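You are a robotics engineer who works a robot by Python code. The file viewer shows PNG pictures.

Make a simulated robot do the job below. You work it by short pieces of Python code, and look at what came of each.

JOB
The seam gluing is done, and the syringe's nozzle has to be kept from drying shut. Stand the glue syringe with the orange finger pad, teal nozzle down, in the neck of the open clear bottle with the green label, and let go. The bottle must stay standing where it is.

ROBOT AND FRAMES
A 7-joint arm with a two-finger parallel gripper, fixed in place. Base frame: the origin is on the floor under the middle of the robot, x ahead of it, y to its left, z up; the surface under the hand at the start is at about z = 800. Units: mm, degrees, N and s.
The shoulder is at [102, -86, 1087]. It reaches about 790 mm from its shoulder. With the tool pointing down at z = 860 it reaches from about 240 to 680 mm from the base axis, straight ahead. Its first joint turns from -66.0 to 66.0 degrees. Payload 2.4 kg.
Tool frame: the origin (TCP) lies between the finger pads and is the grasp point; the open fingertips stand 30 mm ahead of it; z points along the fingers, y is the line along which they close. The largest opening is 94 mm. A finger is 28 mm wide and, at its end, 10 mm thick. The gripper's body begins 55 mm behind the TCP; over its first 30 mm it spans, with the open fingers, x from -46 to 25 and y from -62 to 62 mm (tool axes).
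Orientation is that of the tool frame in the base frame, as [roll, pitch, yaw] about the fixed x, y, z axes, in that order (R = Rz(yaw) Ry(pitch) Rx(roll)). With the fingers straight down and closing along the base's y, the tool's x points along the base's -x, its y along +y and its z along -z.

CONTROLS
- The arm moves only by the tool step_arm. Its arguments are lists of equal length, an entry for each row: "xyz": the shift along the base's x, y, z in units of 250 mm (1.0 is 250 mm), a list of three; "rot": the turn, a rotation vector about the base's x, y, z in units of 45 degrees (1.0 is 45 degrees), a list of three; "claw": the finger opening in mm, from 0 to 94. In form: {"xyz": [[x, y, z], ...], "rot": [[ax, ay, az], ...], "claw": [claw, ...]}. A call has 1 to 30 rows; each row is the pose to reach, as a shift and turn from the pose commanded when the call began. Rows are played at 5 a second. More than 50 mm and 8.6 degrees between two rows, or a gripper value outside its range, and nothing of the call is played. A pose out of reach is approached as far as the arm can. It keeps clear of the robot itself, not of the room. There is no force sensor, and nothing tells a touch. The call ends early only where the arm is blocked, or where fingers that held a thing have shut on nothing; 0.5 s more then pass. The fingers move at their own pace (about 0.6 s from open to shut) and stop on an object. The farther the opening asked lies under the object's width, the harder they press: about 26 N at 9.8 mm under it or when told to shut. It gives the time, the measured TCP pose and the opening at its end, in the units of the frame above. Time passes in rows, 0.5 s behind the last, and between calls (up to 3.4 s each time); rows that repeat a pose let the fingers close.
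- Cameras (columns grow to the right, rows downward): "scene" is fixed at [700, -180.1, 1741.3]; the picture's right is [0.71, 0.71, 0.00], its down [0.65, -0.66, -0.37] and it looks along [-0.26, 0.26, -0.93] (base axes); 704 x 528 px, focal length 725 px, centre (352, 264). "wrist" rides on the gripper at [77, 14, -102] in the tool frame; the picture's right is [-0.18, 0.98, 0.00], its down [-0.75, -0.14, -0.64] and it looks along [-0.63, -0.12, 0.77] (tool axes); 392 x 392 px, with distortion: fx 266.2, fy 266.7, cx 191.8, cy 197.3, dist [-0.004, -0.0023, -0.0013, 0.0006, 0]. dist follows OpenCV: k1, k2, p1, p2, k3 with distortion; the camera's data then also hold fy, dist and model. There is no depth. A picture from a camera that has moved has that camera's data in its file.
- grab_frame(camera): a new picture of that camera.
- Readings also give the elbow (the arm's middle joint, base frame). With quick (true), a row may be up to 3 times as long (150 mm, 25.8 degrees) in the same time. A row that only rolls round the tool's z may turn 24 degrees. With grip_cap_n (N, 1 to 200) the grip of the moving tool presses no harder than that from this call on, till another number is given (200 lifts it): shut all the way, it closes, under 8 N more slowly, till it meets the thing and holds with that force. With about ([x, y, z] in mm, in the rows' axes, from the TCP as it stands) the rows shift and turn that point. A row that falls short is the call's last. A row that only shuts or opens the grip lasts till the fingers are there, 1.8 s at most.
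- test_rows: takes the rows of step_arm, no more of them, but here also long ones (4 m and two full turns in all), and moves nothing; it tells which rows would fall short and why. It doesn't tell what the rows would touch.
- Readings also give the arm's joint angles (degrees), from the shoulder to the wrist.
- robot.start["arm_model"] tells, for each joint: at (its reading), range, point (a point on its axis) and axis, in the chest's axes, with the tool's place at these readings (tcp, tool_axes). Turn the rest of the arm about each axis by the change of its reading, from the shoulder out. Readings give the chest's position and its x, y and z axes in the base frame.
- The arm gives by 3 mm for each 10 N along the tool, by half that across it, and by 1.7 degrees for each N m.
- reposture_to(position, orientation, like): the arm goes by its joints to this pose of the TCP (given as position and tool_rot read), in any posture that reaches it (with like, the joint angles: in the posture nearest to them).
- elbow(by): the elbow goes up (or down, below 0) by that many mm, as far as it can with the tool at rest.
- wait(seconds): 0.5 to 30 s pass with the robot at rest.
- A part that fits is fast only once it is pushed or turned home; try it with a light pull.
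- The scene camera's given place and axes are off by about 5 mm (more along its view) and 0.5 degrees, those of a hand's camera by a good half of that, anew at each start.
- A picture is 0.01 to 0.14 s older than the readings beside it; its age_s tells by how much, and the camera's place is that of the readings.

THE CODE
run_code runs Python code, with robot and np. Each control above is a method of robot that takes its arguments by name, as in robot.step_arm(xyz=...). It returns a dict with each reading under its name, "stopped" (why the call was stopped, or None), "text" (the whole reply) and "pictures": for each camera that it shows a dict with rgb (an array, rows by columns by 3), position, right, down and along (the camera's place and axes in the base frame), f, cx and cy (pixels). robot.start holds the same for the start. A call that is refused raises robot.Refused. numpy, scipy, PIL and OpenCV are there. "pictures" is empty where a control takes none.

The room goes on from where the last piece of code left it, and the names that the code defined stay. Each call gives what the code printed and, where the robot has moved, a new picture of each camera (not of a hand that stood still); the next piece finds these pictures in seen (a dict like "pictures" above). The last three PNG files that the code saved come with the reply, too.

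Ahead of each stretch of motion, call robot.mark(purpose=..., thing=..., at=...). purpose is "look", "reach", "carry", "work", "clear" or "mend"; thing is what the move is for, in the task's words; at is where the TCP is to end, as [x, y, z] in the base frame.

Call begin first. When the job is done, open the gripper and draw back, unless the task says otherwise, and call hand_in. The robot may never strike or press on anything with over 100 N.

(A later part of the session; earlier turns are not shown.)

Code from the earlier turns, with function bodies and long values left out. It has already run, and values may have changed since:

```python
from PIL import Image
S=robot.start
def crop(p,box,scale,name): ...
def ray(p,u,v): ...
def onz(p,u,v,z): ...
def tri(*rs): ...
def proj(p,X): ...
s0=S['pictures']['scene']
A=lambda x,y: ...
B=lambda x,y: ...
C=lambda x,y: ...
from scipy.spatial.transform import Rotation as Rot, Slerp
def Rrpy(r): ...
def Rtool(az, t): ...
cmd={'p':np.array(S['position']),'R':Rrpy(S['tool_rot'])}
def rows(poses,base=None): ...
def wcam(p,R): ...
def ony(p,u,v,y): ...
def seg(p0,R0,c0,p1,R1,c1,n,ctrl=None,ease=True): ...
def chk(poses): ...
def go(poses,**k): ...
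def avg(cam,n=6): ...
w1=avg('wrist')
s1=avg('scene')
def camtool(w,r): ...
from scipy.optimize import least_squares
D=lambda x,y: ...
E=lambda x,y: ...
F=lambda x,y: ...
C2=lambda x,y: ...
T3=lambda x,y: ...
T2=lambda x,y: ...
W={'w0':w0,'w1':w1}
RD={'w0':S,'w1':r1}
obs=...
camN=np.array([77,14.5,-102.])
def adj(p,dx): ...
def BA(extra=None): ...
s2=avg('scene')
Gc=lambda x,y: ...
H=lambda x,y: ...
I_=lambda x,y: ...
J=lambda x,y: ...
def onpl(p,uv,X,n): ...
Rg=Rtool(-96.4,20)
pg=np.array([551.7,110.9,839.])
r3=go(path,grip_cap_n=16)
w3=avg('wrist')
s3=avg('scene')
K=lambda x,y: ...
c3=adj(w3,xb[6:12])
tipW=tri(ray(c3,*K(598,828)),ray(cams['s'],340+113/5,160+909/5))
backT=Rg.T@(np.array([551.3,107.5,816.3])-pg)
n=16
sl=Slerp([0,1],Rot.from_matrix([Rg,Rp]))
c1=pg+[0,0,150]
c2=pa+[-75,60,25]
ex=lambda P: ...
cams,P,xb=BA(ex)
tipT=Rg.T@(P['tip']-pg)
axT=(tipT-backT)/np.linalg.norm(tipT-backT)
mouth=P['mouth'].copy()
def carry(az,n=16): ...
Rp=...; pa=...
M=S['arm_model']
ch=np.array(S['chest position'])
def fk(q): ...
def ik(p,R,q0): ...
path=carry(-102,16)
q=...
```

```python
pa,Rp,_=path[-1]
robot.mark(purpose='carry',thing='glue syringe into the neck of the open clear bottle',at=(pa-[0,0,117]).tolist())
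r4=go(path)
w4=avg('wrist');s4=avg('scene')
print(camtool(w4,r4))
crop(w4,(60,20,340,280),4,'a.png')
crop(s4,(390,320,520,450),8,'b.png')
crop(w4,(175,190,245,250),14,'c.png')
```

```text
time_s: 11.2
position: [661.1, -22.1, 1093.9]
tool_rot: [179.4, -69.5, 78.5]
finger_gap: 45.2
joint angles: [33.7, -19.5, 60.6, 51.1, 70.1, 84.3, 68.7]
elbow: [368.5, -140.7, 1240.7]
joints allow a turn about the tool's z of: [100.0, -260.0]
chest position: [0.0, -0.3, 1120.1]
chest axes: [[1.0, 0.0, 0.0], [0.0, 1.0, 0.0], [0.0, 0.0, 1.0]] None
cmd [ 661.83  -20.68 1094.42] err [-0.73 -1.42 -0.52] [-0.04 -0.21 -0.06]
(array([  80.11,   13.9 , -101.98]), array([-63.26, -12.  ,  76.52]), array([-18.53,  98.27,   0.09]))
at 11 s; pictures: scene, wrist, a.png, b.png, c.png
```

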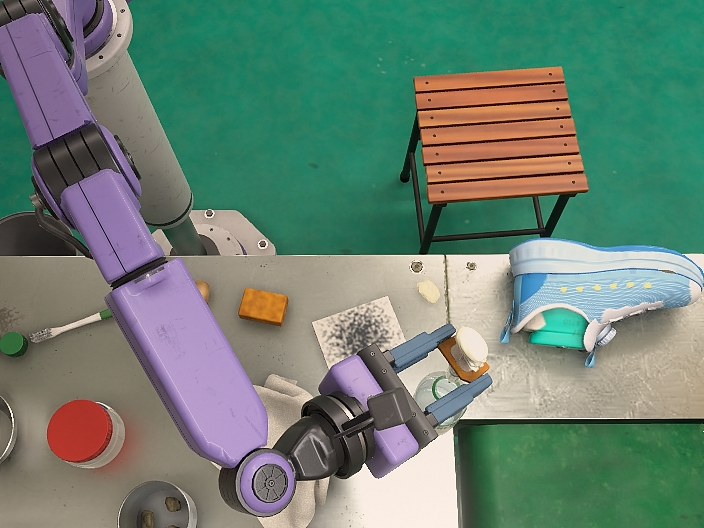

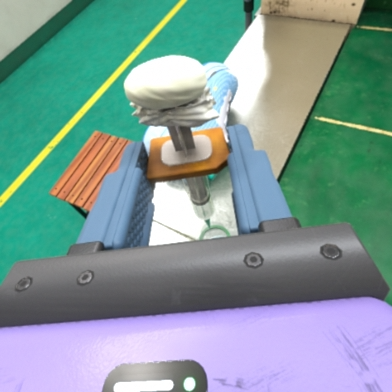

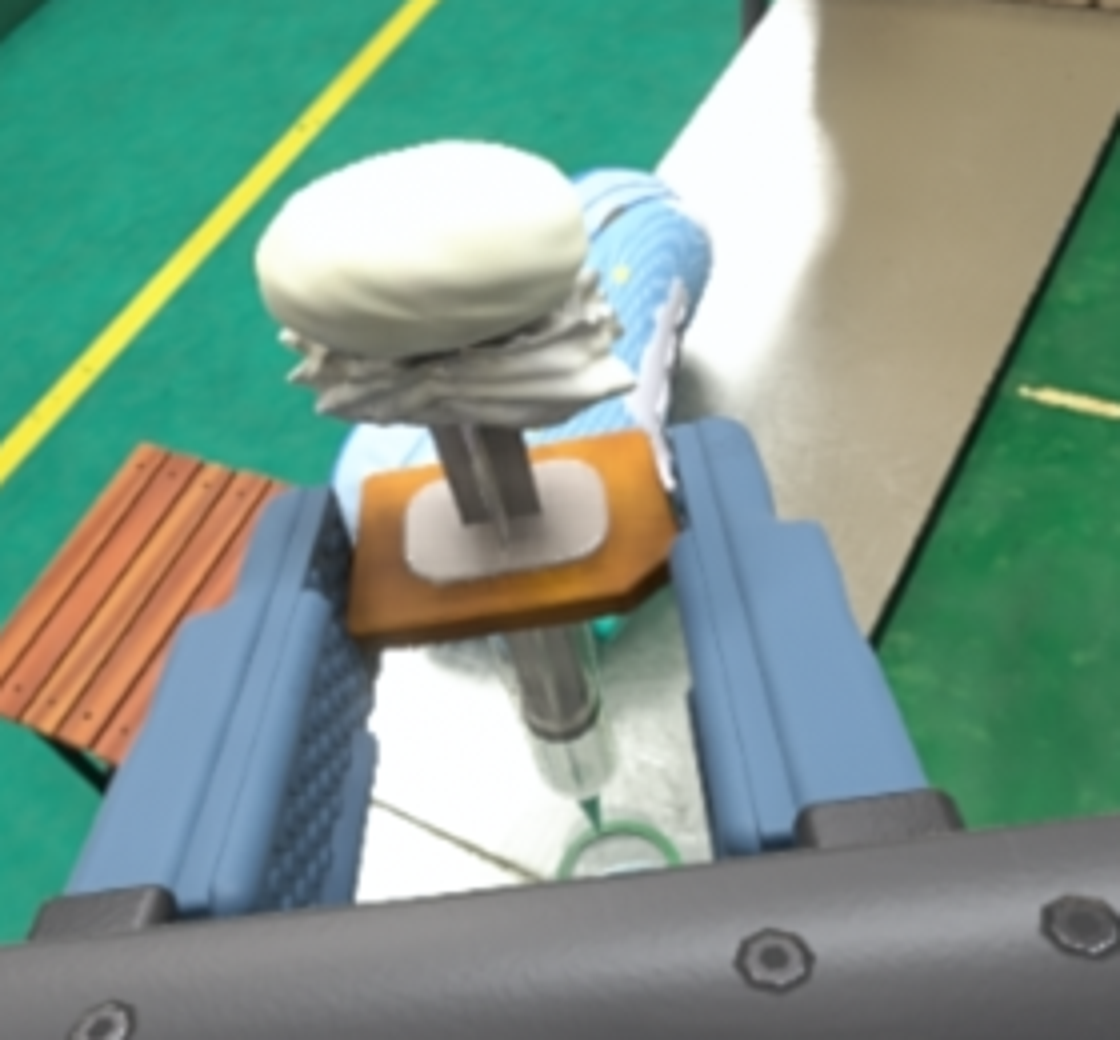

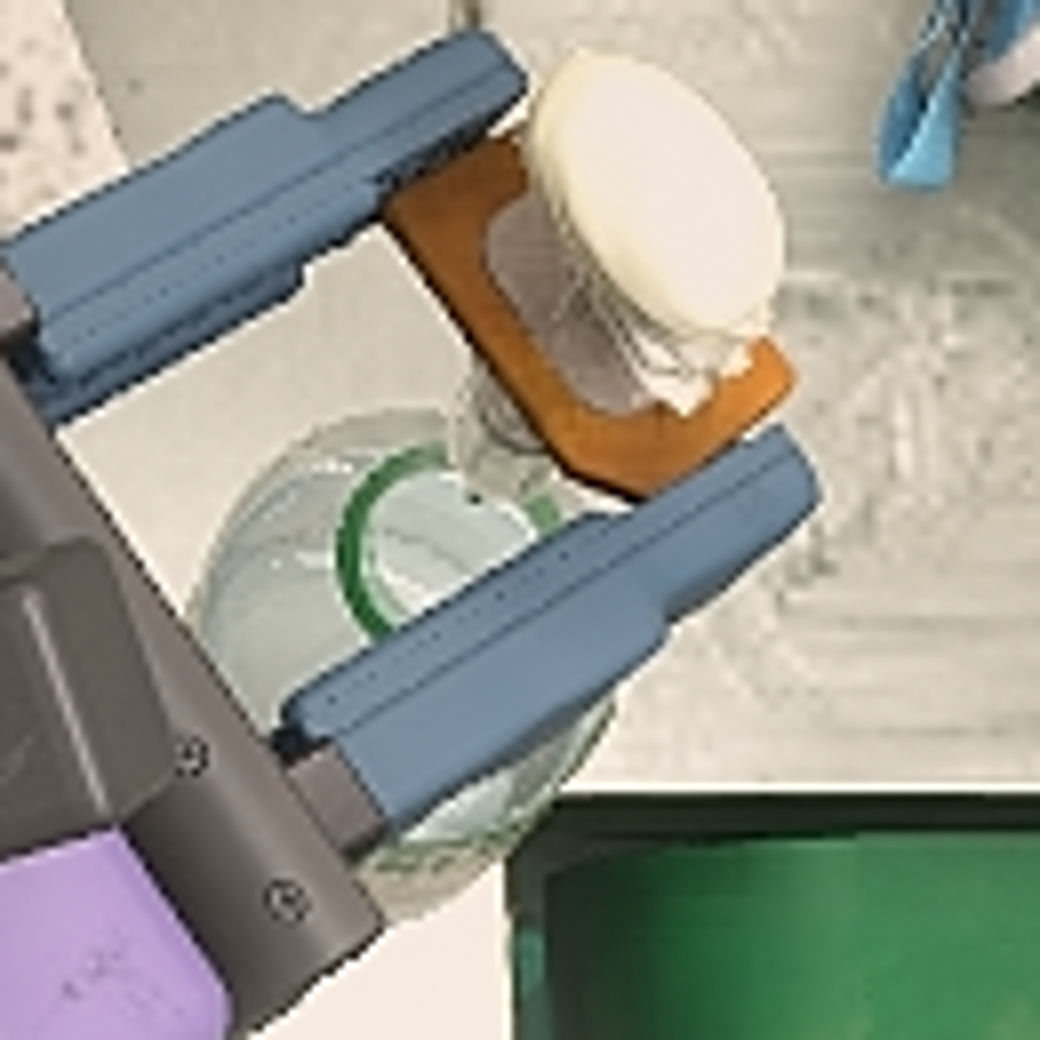

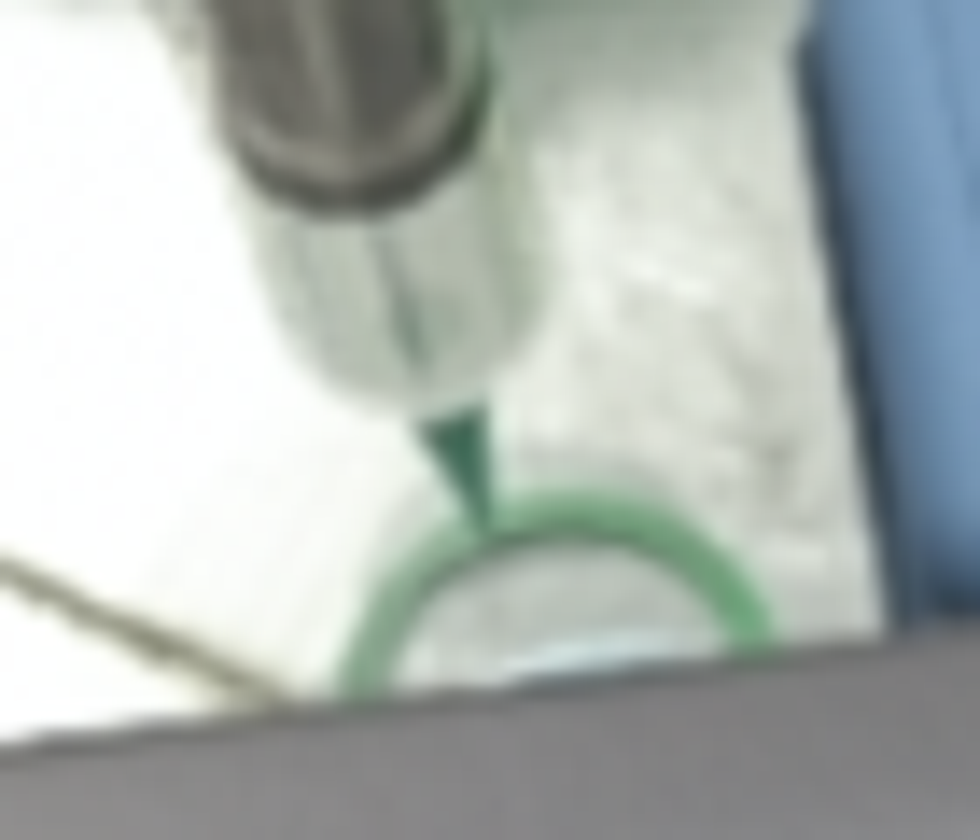

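```python
from PIL import ImageDraw
def wc(p,R):
    q=wcam(p,R);q['position']=np.array(p)+R@camN;return adj(q,xb[6:12])
th=np.linspace(0,2*np.pi,60)
circ=lambda c,r:np.array(c)+r*np.stack([np.cos(th),np.sin(th),0*th],1)
def over(p,cam,box,sc,items,name):
    im=Image.fromarray(p['rgb']).crop(box);im=im.resize((im.width*sc,im.height*sc),Image.BICUBIC);d=ImageDraw.Draw(im)
    for X,col in items:
        for u,v in (proj(cam,X)-box[:2])*sc: d.ellipse([u-2,v-2,u+2,v+2],fill=col)
    im.save(name)
tip=pa+Rp@tipT
items=[(circ(P['ring'],16.4),'red'),(circ(mouth,12.8),'blue'),(tip,'magenta'),(circ(tip+[0,0,30],8),'magenta'),(pa+Rp@Rg.T@(P['pTLb']-pg),'cyan'),(pa+Rp@Rg.T@(P['pCutb']-pg),'cyan')]
c4=wc(pa,Rp)
over(w4,c4,(175,190,245,250),14,items,'a.png')
over(s4,cams['s'],(425,335,485,410),14,items,'b.png')
over(w1,cams['w1'],(235,192,275,232),22,items[:2],'c.png')
L=lambda x,y:(175+x/14,190+y/14)
for cam in(c4,adj(w4,xb[6:12])):
    Q=np.array([onz(cam,*L(*uv),951)[:2] for uv in[(335,695),(352,635),(385,580),(440,525),(560,486),(650,498),(715,540),(755,590),(778,645)]])
    print(least_squares(lambda x:np.linalg.norm(Q-x[:2],axis=1)-x[2],[666,2,16]).x,cam['position'],onz(cam,*L(487,548),tip[2]))
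print(onz(cams['s'],390+473/8,320+499/8,tip[2]),tip)
```

```text
[668.55   4.49  15.82] [ 663.39  -90.2  1201.44] [666.48   1.97 985.65]
[667.43   4.43  15.95] [ 661.84  -90.33 1203.88] [665.29   2.13 985.65]
[664.71   1.22 985.65] [666.53   1.84 985.65]
at 11 s; pictures: a.png, b.png, c.png
```

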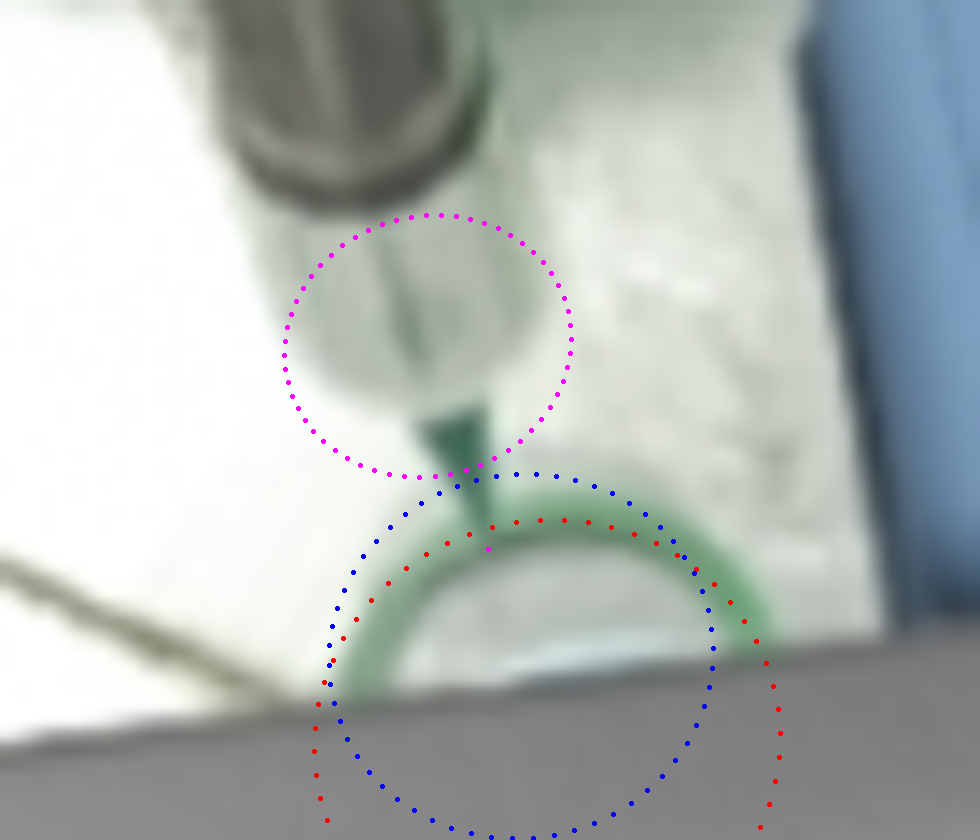

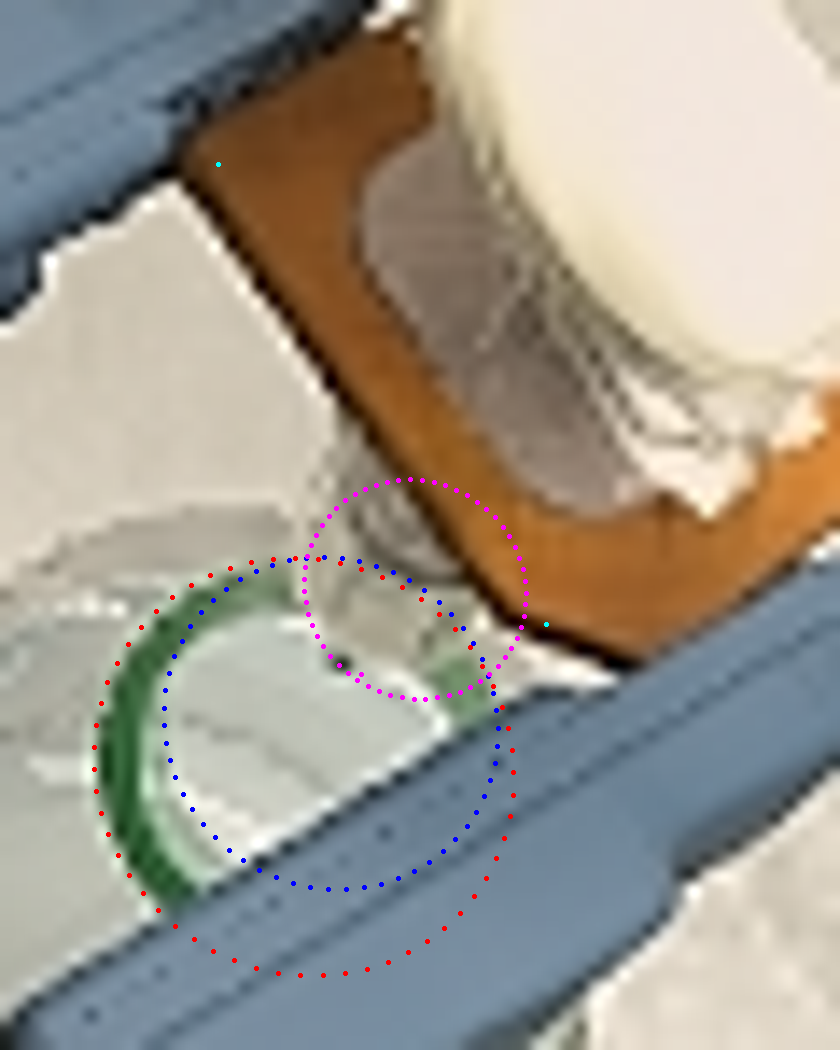

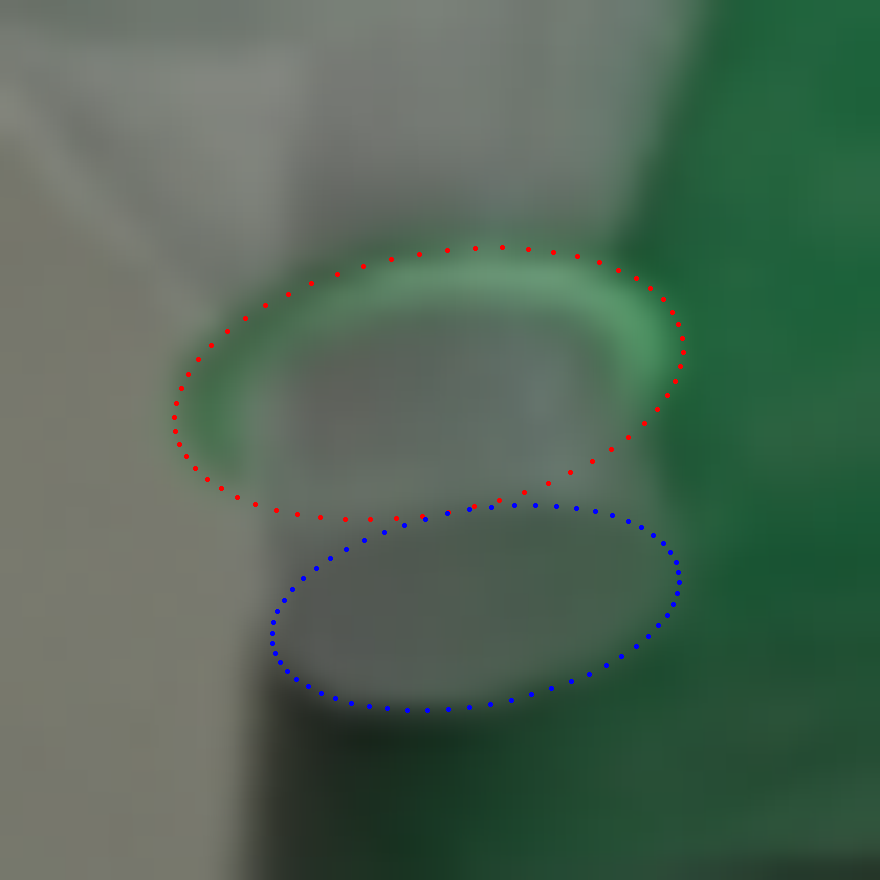

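```python
pb=pa+[1.9,1.8,-46]
path=seg(cmd['p'],Rp,0,pb,Rp,0,6,ctrl=pa+[1.9,1.8,-15])
r5=go(path)
w5=avg('wrist');s5=avg('scene')
print(camtool(w5,r5))
off=np.array([1.9,1.8,0])
def show(w,s,p):
    p=p-off;tip=p+Rp@tipT
    items=[(circ(P['ring'],16.2),'red'),(circ(mouth,12.8),'blue'),(tip,'magenta'),(circ(tip+[0,0,38],8.3),'magenta'),(p+Rp@Rg.T@(P['pTLb']-pg),'cyan'),(p+Rp@Rg.T@(P['pCutb']-pg),'cyan')]
    over(w,wc(p,Rp),(160,160,250,245),11,items,'a.png')
    over(s,cams['s'],(410,350,485,440),11,items,'b.png')
show(w5,s5,pb)
```

```text
time_s: 12.8
position: [664.2, -18.9, 1048.5]
tool_rot: [179.4, -69.2, 78.5]
finger_gap: 45.2
joint angles: [33.0, -18.9, 65.7, 51.0, 70.6, 82.4, 64.0]
elbow: [378.2, -139.7, 1213.1]
joints allow a turn about the tool's z of: [110.0, -260.0]
chest position: [0.0, -0.3, 1120.1]
chest axes: [[1.0, 0.0, 0.0], [0.0, 1.0, 0.0], [0.0, 0.0, 1.0]] None
cmd [ 663.73  -18.88 1048.42] err [ 0.47 -0.02  0.08] [-0.34 -0.15 -0.06]
(array([  79.03,   14.43, -103.27]), array([-63.01, -11.86,  76.74]), array([-18.56,  98.26,  -0.04]))
at 13 s; pictures: scene, wrist, a.png, b.png
```

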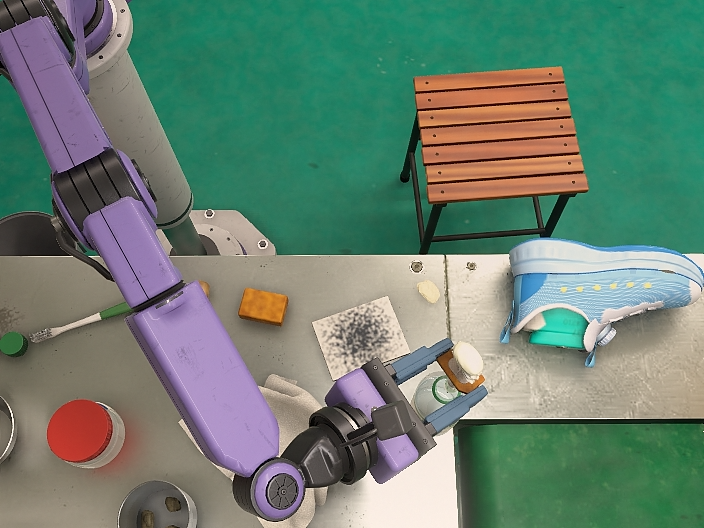

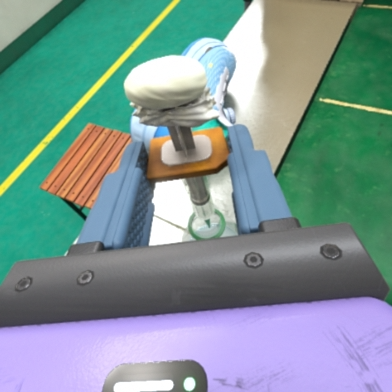

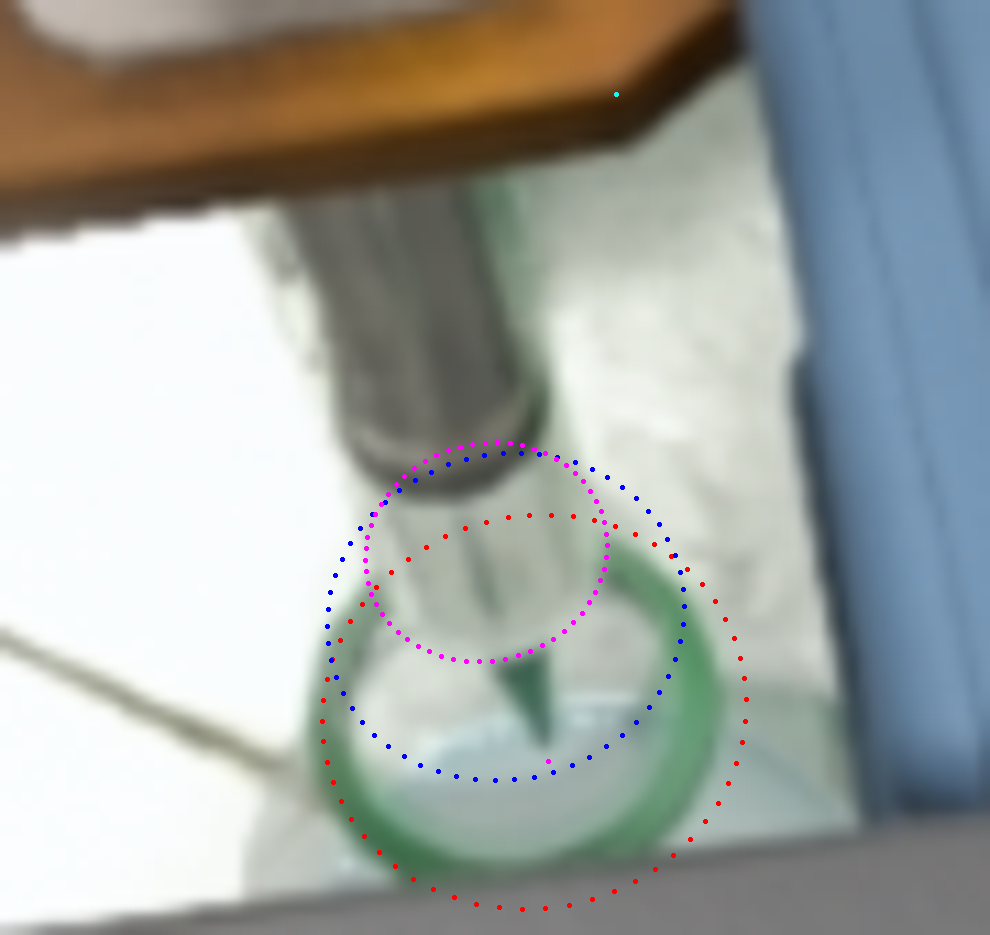

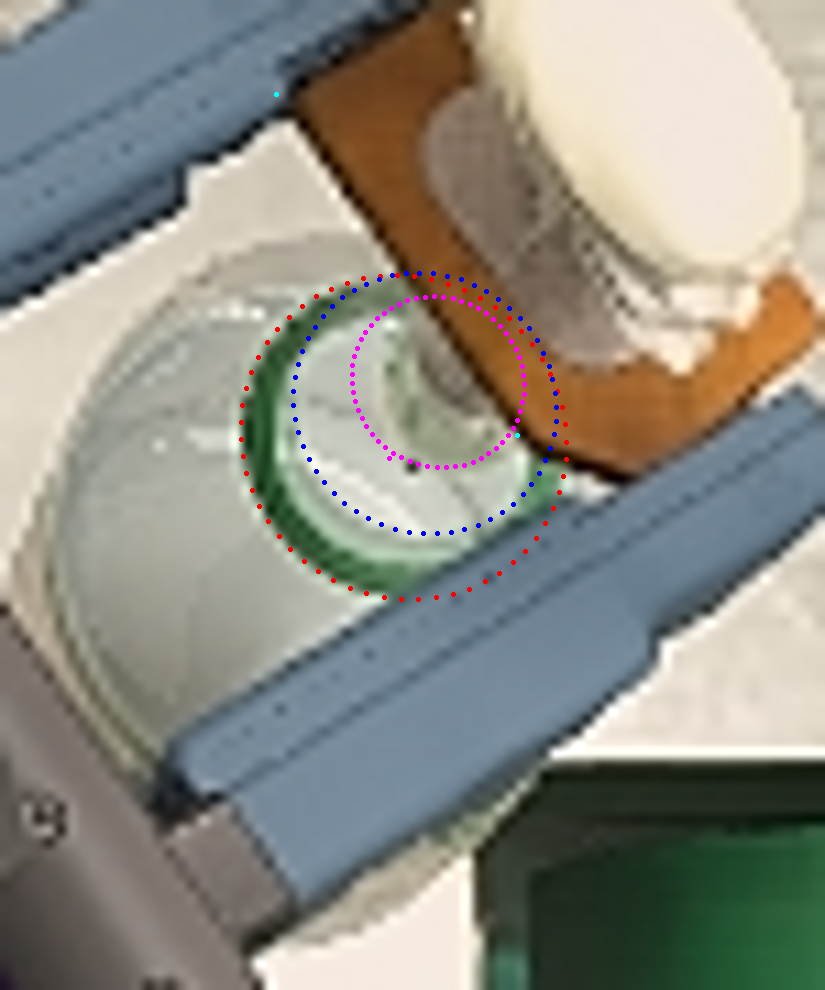

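```python
from scipy.ndimage import map_coordinates
def ringpts(p,cam,c,angs):
    im=p['rgb'].astype(float);g=(im[...,1]-0.5*(im[...,0]+im[...,2]));out=[]
    for a in angs:
        rr=np.linspace(9,21,61);X=np.array(c)+np.outer(rr,[np.cos(a),np.sin(a),0]);uv=proj(cam,X)
        v=map_coordinates(g,[uv[:,1]-.5,uv[:,0]-.5],order=1)
        if v.max()<28 or v[0]>.6*v.max() or v[-1]>.6*v.max(): continue
        w=np.clip(v-.55*v.max(),0,None);out.append((w@uv)/w.sum())
    return np.array(out)
def fitring(p,cam,angs=np.linspace(0,2*np.pi,48,endpoint=False)):
    c=P['ring'].copy()
    for _ in range(2):
        uv=ringpts(p,cam,c,angs);Q=np.array([onz(cam,*u,c[2])[:2] for u in uv])
        o=least_squares(lambda x:np.linalg.norm(Q-x[:2],axis=1)-x[2],[666,2,14],loss='soft_l1',f_scale=.3);c[:2]=o.x[:2]
    return o.x,len(Q),np.std(o.fun).round(2)
print('scene',fitring(s1,cams['s']),fitring(s5,cams['s']))
print('w1',fitring(w1,cams['w1']))
print('w4',fitring(w4,wc(pa,Rp),np.linspace(0,np.pi*.9,30)),pa+Rp@tipT)
print('w5',fitring(w5,wc(pb,Rp),np.linspace(-1,np.pi+.7,40)),pb+Rp@tipT)
N=lambda x,y:(410+x/11,350+y/11)
for X,uv in[(tipT,N(412,466)),(Rg.T@(P['pTLb']-pg),N(285,103)),(Rg.T@(P['pCutb']-pg),N(533,446))]:
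    Y=pb+Rp@X;print(onz(cams['s'],*uv,Y[2])-Y)
# pad thickness from earlier views
print(onz(cams['s'],*H(196,533),828.3),onz(cams['s'],*H(236,500),828.3),onz(cams['s'],*H(330,690),828.3),onz(cams['s'],*H(372,652),828.3))
print(onz(cams['w2'],*Gc(400,408),828.3),onz(cams['w2'],*Gc(412,468),828.3))
```

```text
scene (array([666.47,   1.9 ,  14.17]), 44, np.float64(0.12)) (array([666.46,   2.01,  14.1 ]), 22, np.float64(0.21))
w1 (array([667.19,   1.75,  14.35]), 19, np.float64(0.09))
w4 (array([668.11,   3.74,  14.78]), 17, np.float64(0.06)) [666.53   1.84 985.65]
w5 (array([667.06,   4.72,  14.04]), 21, np.float64(0.13)) [668.43   3.64 939.65]
[ 0.2  -0.79  0.  ]
[-0.84 -1.83  0.  ]
[-0.32 -1.53  0.  ]
[528.66 104.63 828.3 ] [529.12 110.16 828.3 ] [550.   101.81 828.3 ] [550.27 107.85 828.3 ]
[548.68 108.42 828.3 ] [547.73 101.89 828.3 ]
at 13 s; pictures: none, as the robot has not moved
```

```python
pc=pb+[-1.5,0.2,-70]
path=[(pb+[-1.3,0.2,-7],Rp,0)]+[(pb+[-1.5,0.2,-d],Rp,0) for d in(18,30,42,53,61,67,70)]
r6=go(path)
w6=avg('wrist');s6=avg('scene')
print(camtool(w6,r6))
show(w6,s6,pc+[1.5,-.2,0])
crop(w6,(60,20,340,280),4,'c.png')
```

```text
time_s: 14.6
position: [662.8, -21.3, 978.8]
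tool_rot: [179.4, -69.2, 78.5]
finger_gap: 45.2
joint angles: [32.0, -17.5, 74.0, 49.5, 71.3, 80.6, 57.4]
elbow: [389.3, -143.3, 1173.2]
joints allow a turn about the tool's z of: [110.0, -250.0]
chest position: [0.0, -0.3, 1120.1]
chest axes: [[1.0, 0.0, 0.0], [0.0, 1.0, 0.0], [0.0, 0.0, 1.0]] None
cmd [662.23 -18.68 978.42] err [ 0.57 -2.62  0.38] [-0.34 -0.15 -0.06]
(array([  77.55,   14.8 , -101.53]), array([-62.93, -11.97,  76.79]), array([-18.5 ,  98.28,   0.15]))
at 15 s; pictures: scene, wrist, a.png, b.png, c.png
```

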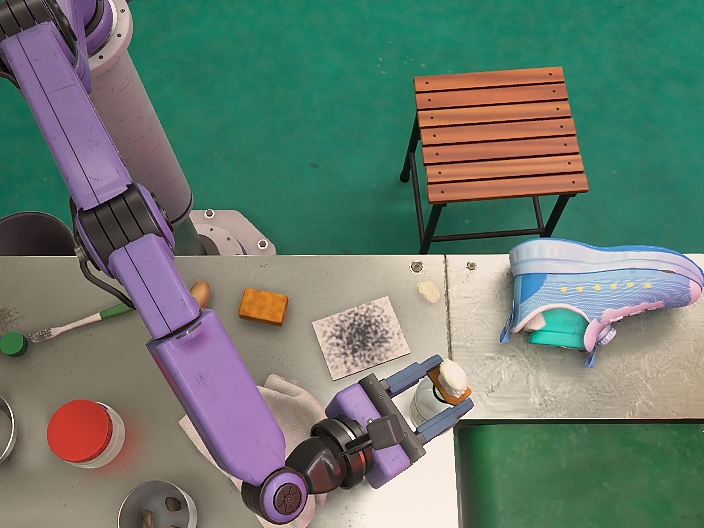

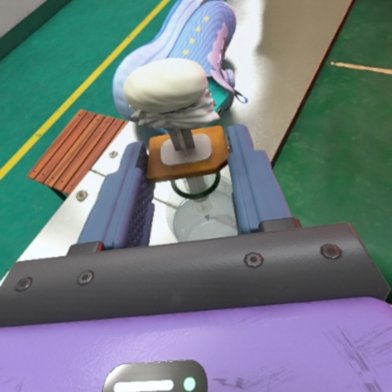

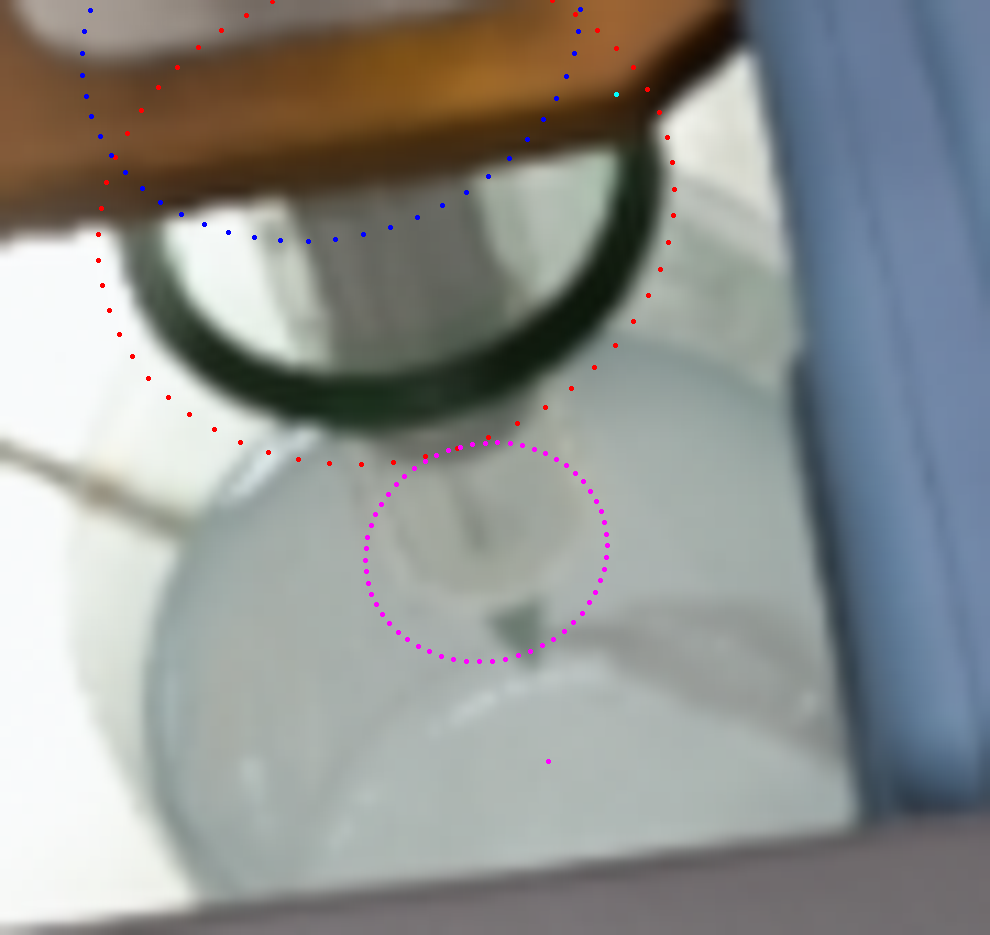

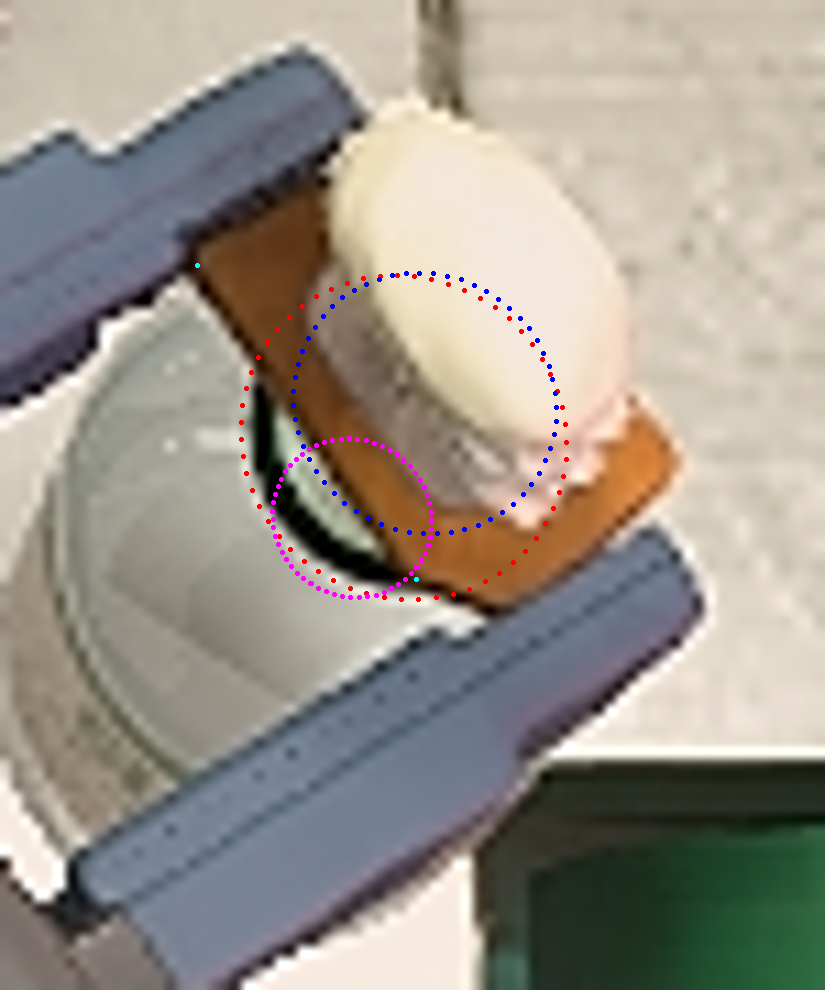

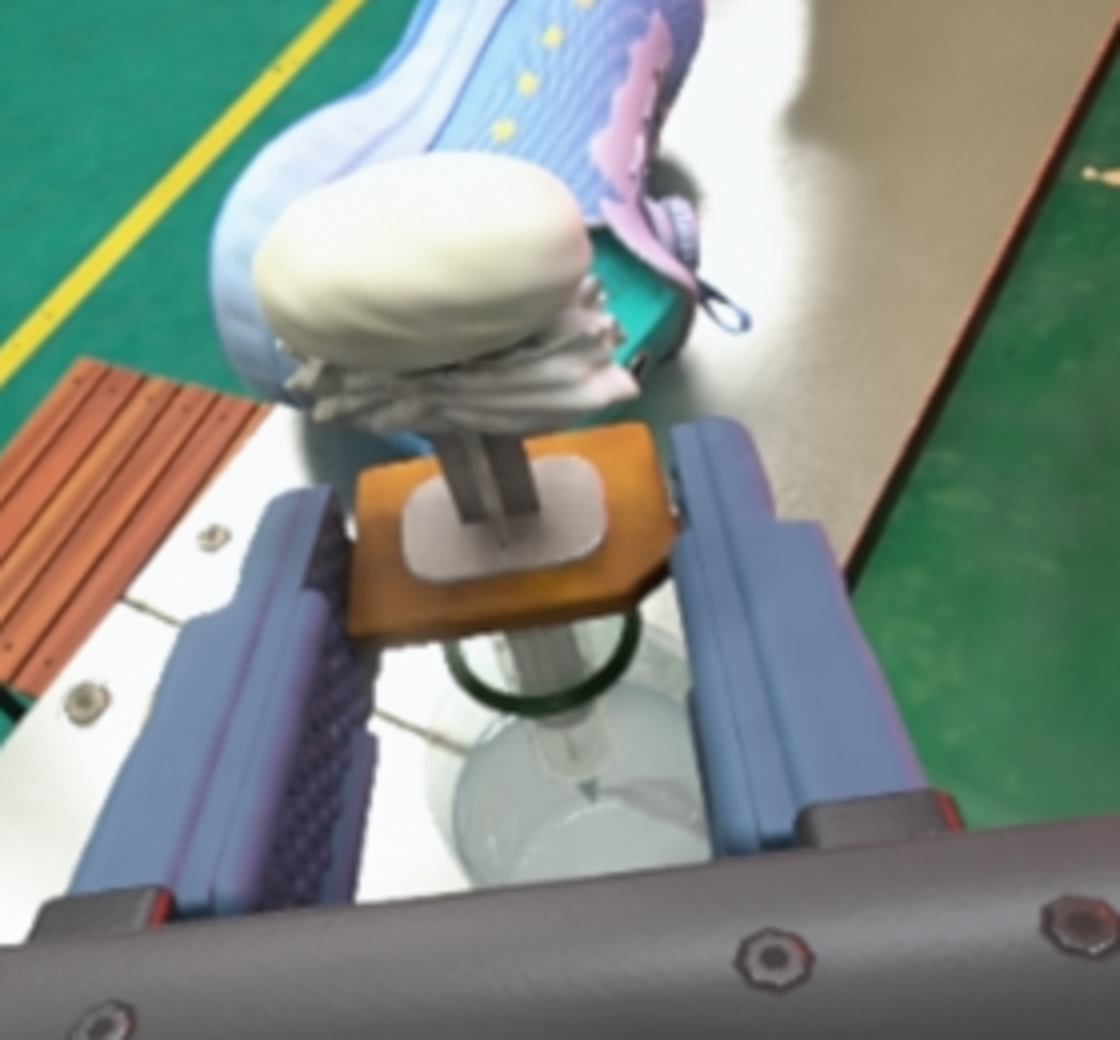

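```python
sN=avg('scene',3)
d=(s6['rgb'].astype(float)-s5['rgb'])*3+128
Image.fromarray(np.clip(d,0,255).astype(np.uint8)).save('a.png')
crop(sN,(0,0,704,528),2,'b.png')
print([p['rgb'][295:325,610:690].mean((0,1)) for p in(s0,s1,s2,s3,s4,s5,s6,sN)])
im=np.hstack([p['rgb'][360:445,400:480] for p in(s1,sN)]);Image.fromarray(im).resize((1280,680),Image.BICUBIC).save('c.png')
```

```text
[array([141.48, 149.2 , 149.66]), array([141.46, 149.2 , 149.68]), array([143.14, 150.95, 151.36]), array([143.28, 151.09, 151.47]), array([144.55, 152.41, 152.69]), array([144.94, 152.82, 153.03]), array([147.05, 136.37, 147.66]), array([147.03, 136.33, 147.66])]
at 15 s; pictures: a.png, b.png, c.png
```

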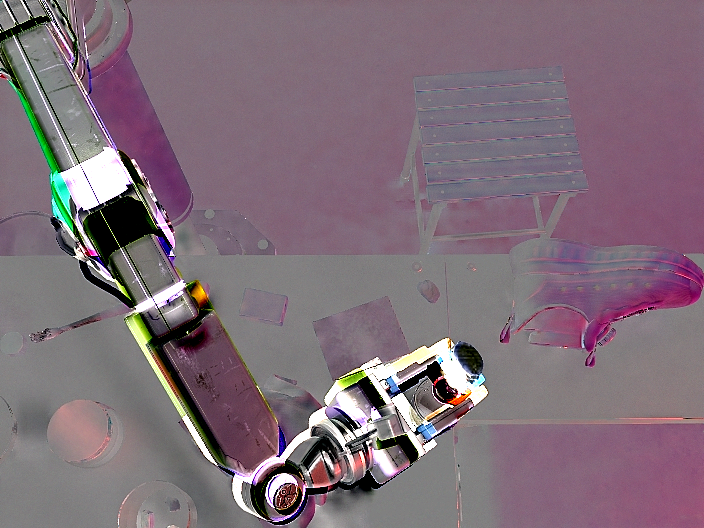

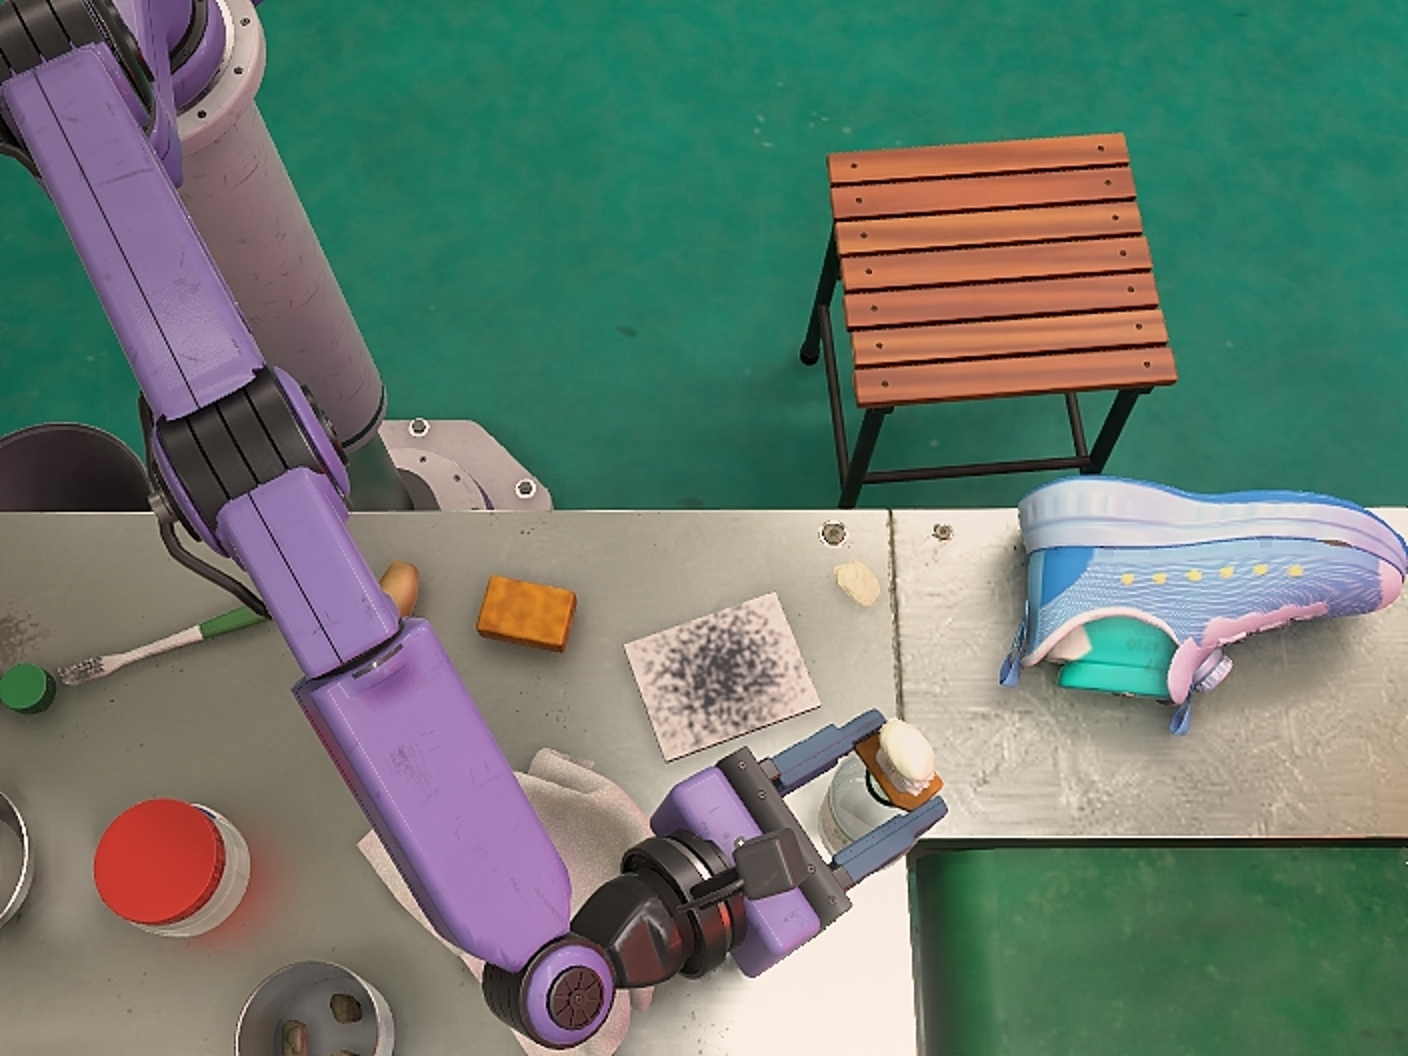

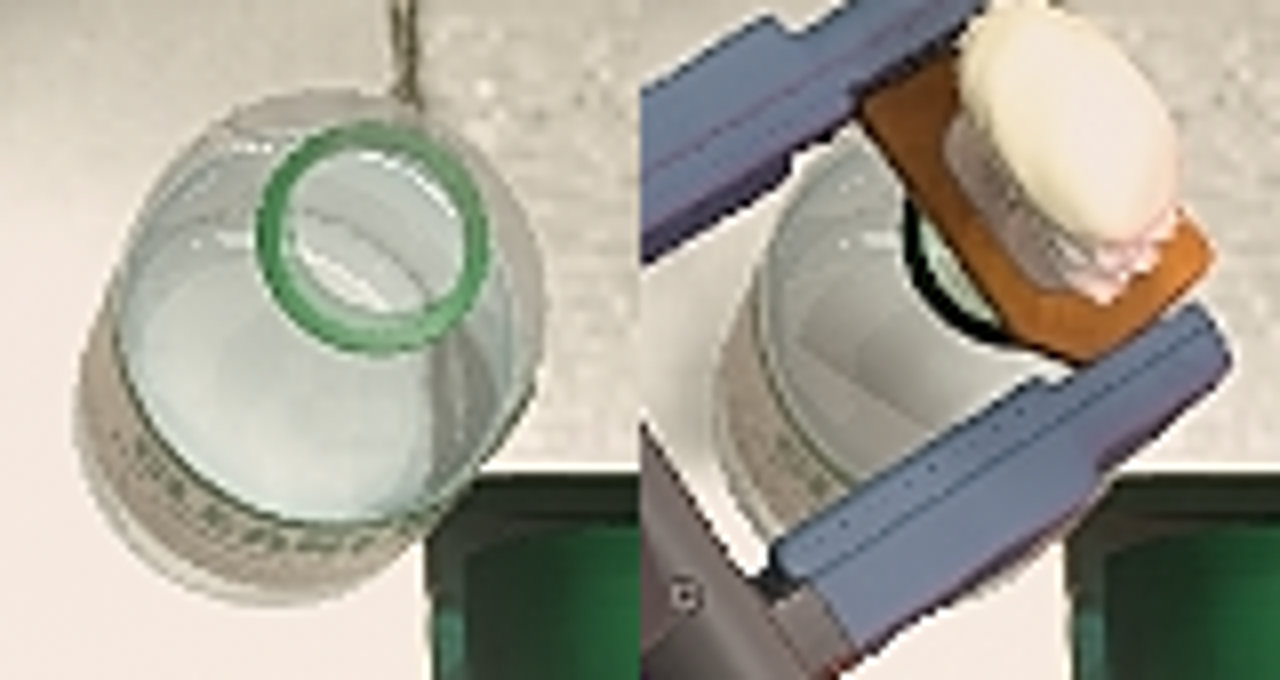

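```python
pe=pc-Rp[:,2]*115+[0,0,15]
robot.mark(purpose='clear',thing='glue syringe standing in the bottle',at=pe.tolist())
go([(pc,Rp,78)])
path=seg(pc,Rp,78,pe,Rp,78,6)
r7=go(path)
w7=avg('wrist');s7=avg('scene')
crop(w7,(110,50,300,250),5,'a.png')
im=np.hstack([p['rgb'][345:445,400:485] for p in(s1,s7)]);Image.fromarray(im).resize((1360,800),Image.BICUBIC).save('b.png')
```

```text
time_s: 15.4
position: [662.9, -21.2, 978.8]
tool_rot: [-179.4, -69.5, 77.4]
finger_gap: 78.0
joint angles: [31.8, -17.3, 74.3, 49.1, 71.4, 80.9, 57.9]
elbow: [390.5, -143.3, 1174.6]
joints allow a turn about the tool's z of: [110.0, -250.0]
chest position: [0.0, -0.3, 1120.1]
chest axes: [[1.0, 0.0, 0.0], [0.0, 1.0, 0.0], [0.0, 0.0, 1.0]] None
cmd [662.23 -18.68 978.42] err [ 0.67 -2.52  0.38] [ 0.04  0.21 -0.04]
time_s: 17.0
position: [640.2, -123.6, 1032.6]
tool_rot: [-179.4, -69.4, 77.4]
finger_gap: 78.0
joint angles: [35.4, -10.5, 72.1, 41.2, 66.1, 93.1, 63.9]
elbow: [367.5, -194.9, 1182.2]
joints allow a turn about the tool's z of: [110.0, -250.0]
chest position: [0.0, -0.3, 1120.1]
chest axes: [[1.0, 0.0, 0.0], [0.0, 1.0, 0.0], [0.0, 0.0, 1.0]] None
cmd [ 639.83 -124.04 1033.69] err [ 0.37  0.44 -1.09] [-0.05  0.23 -0.04]
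at 17 s; pictures: scene, wrist, a.png, b.png
```

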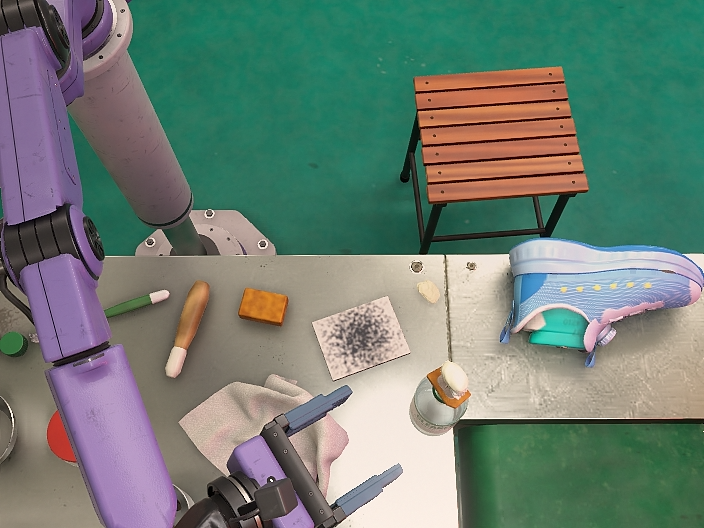

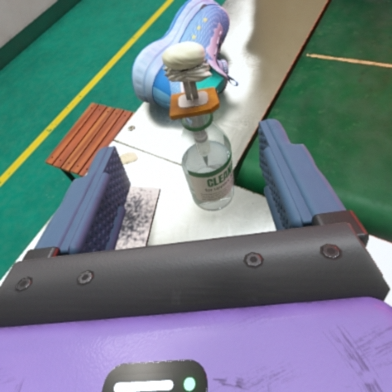

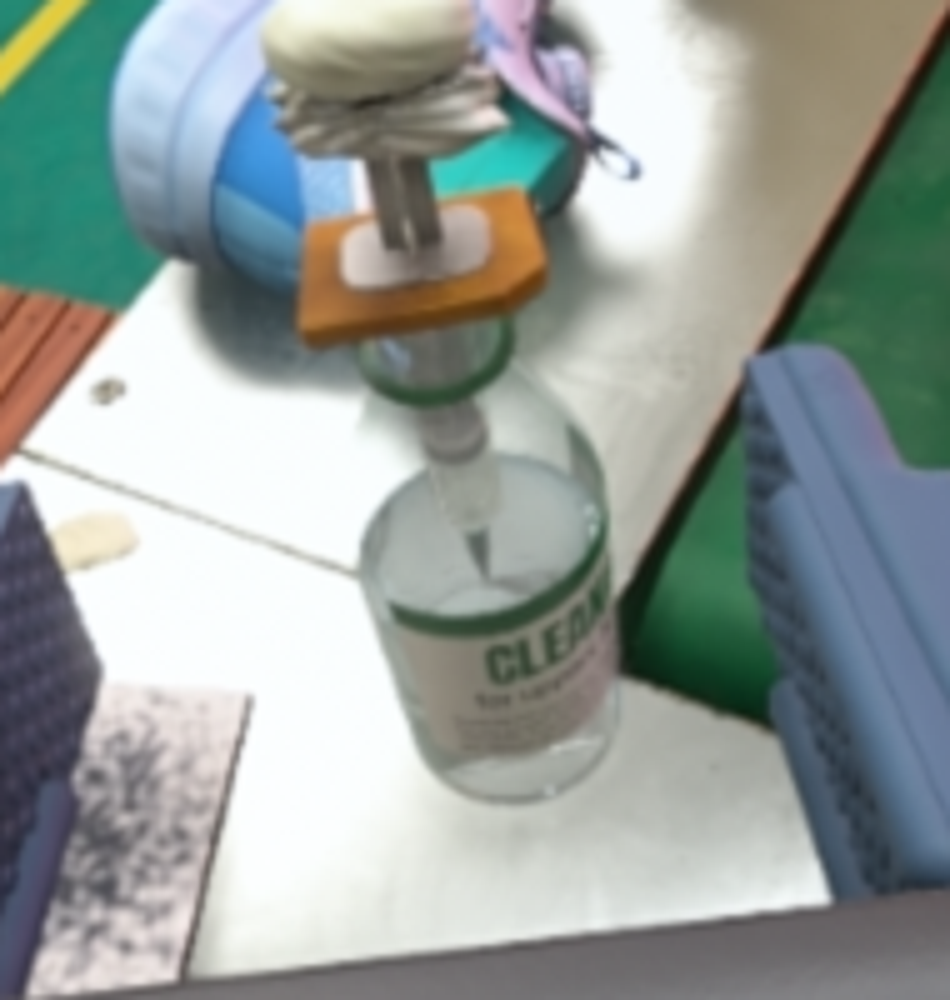

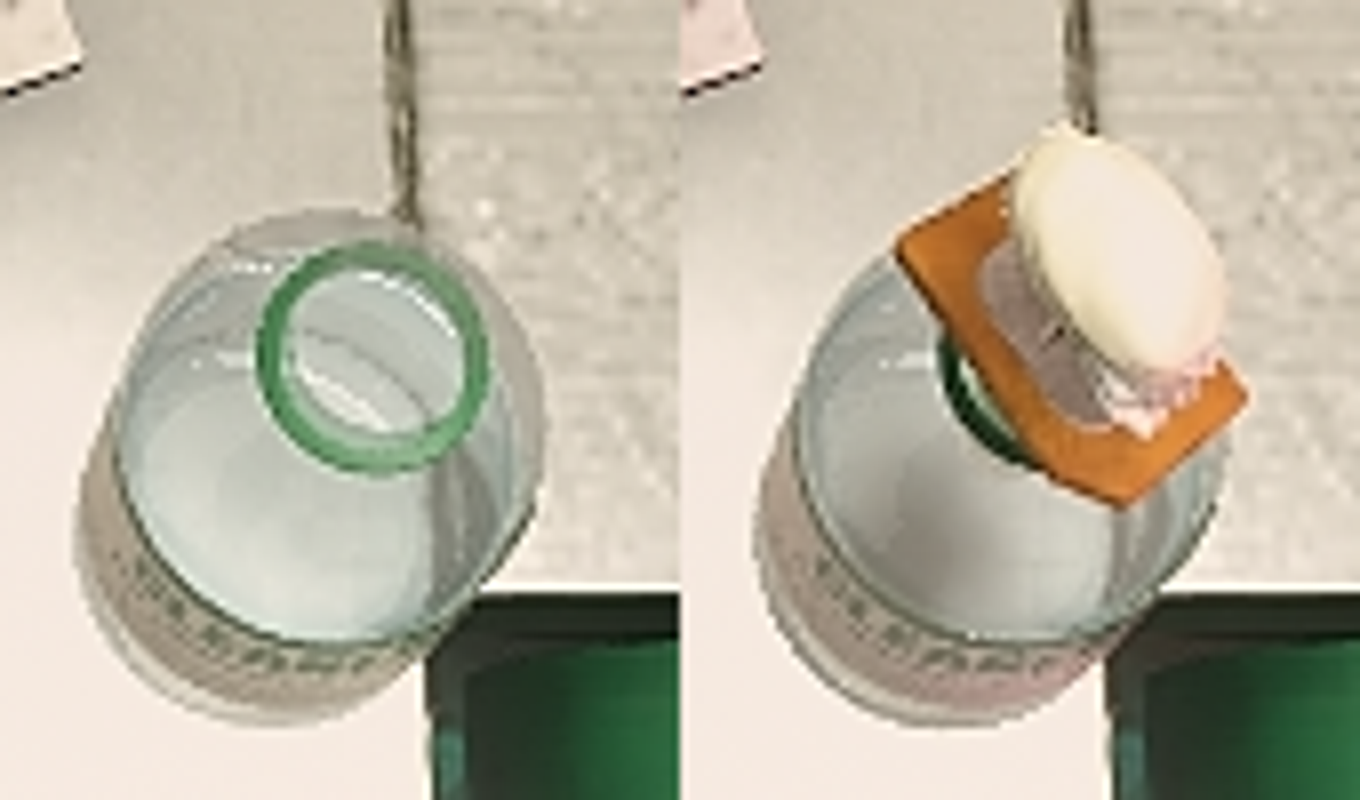

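Request:
hand_in()

```text
Handed in.
```

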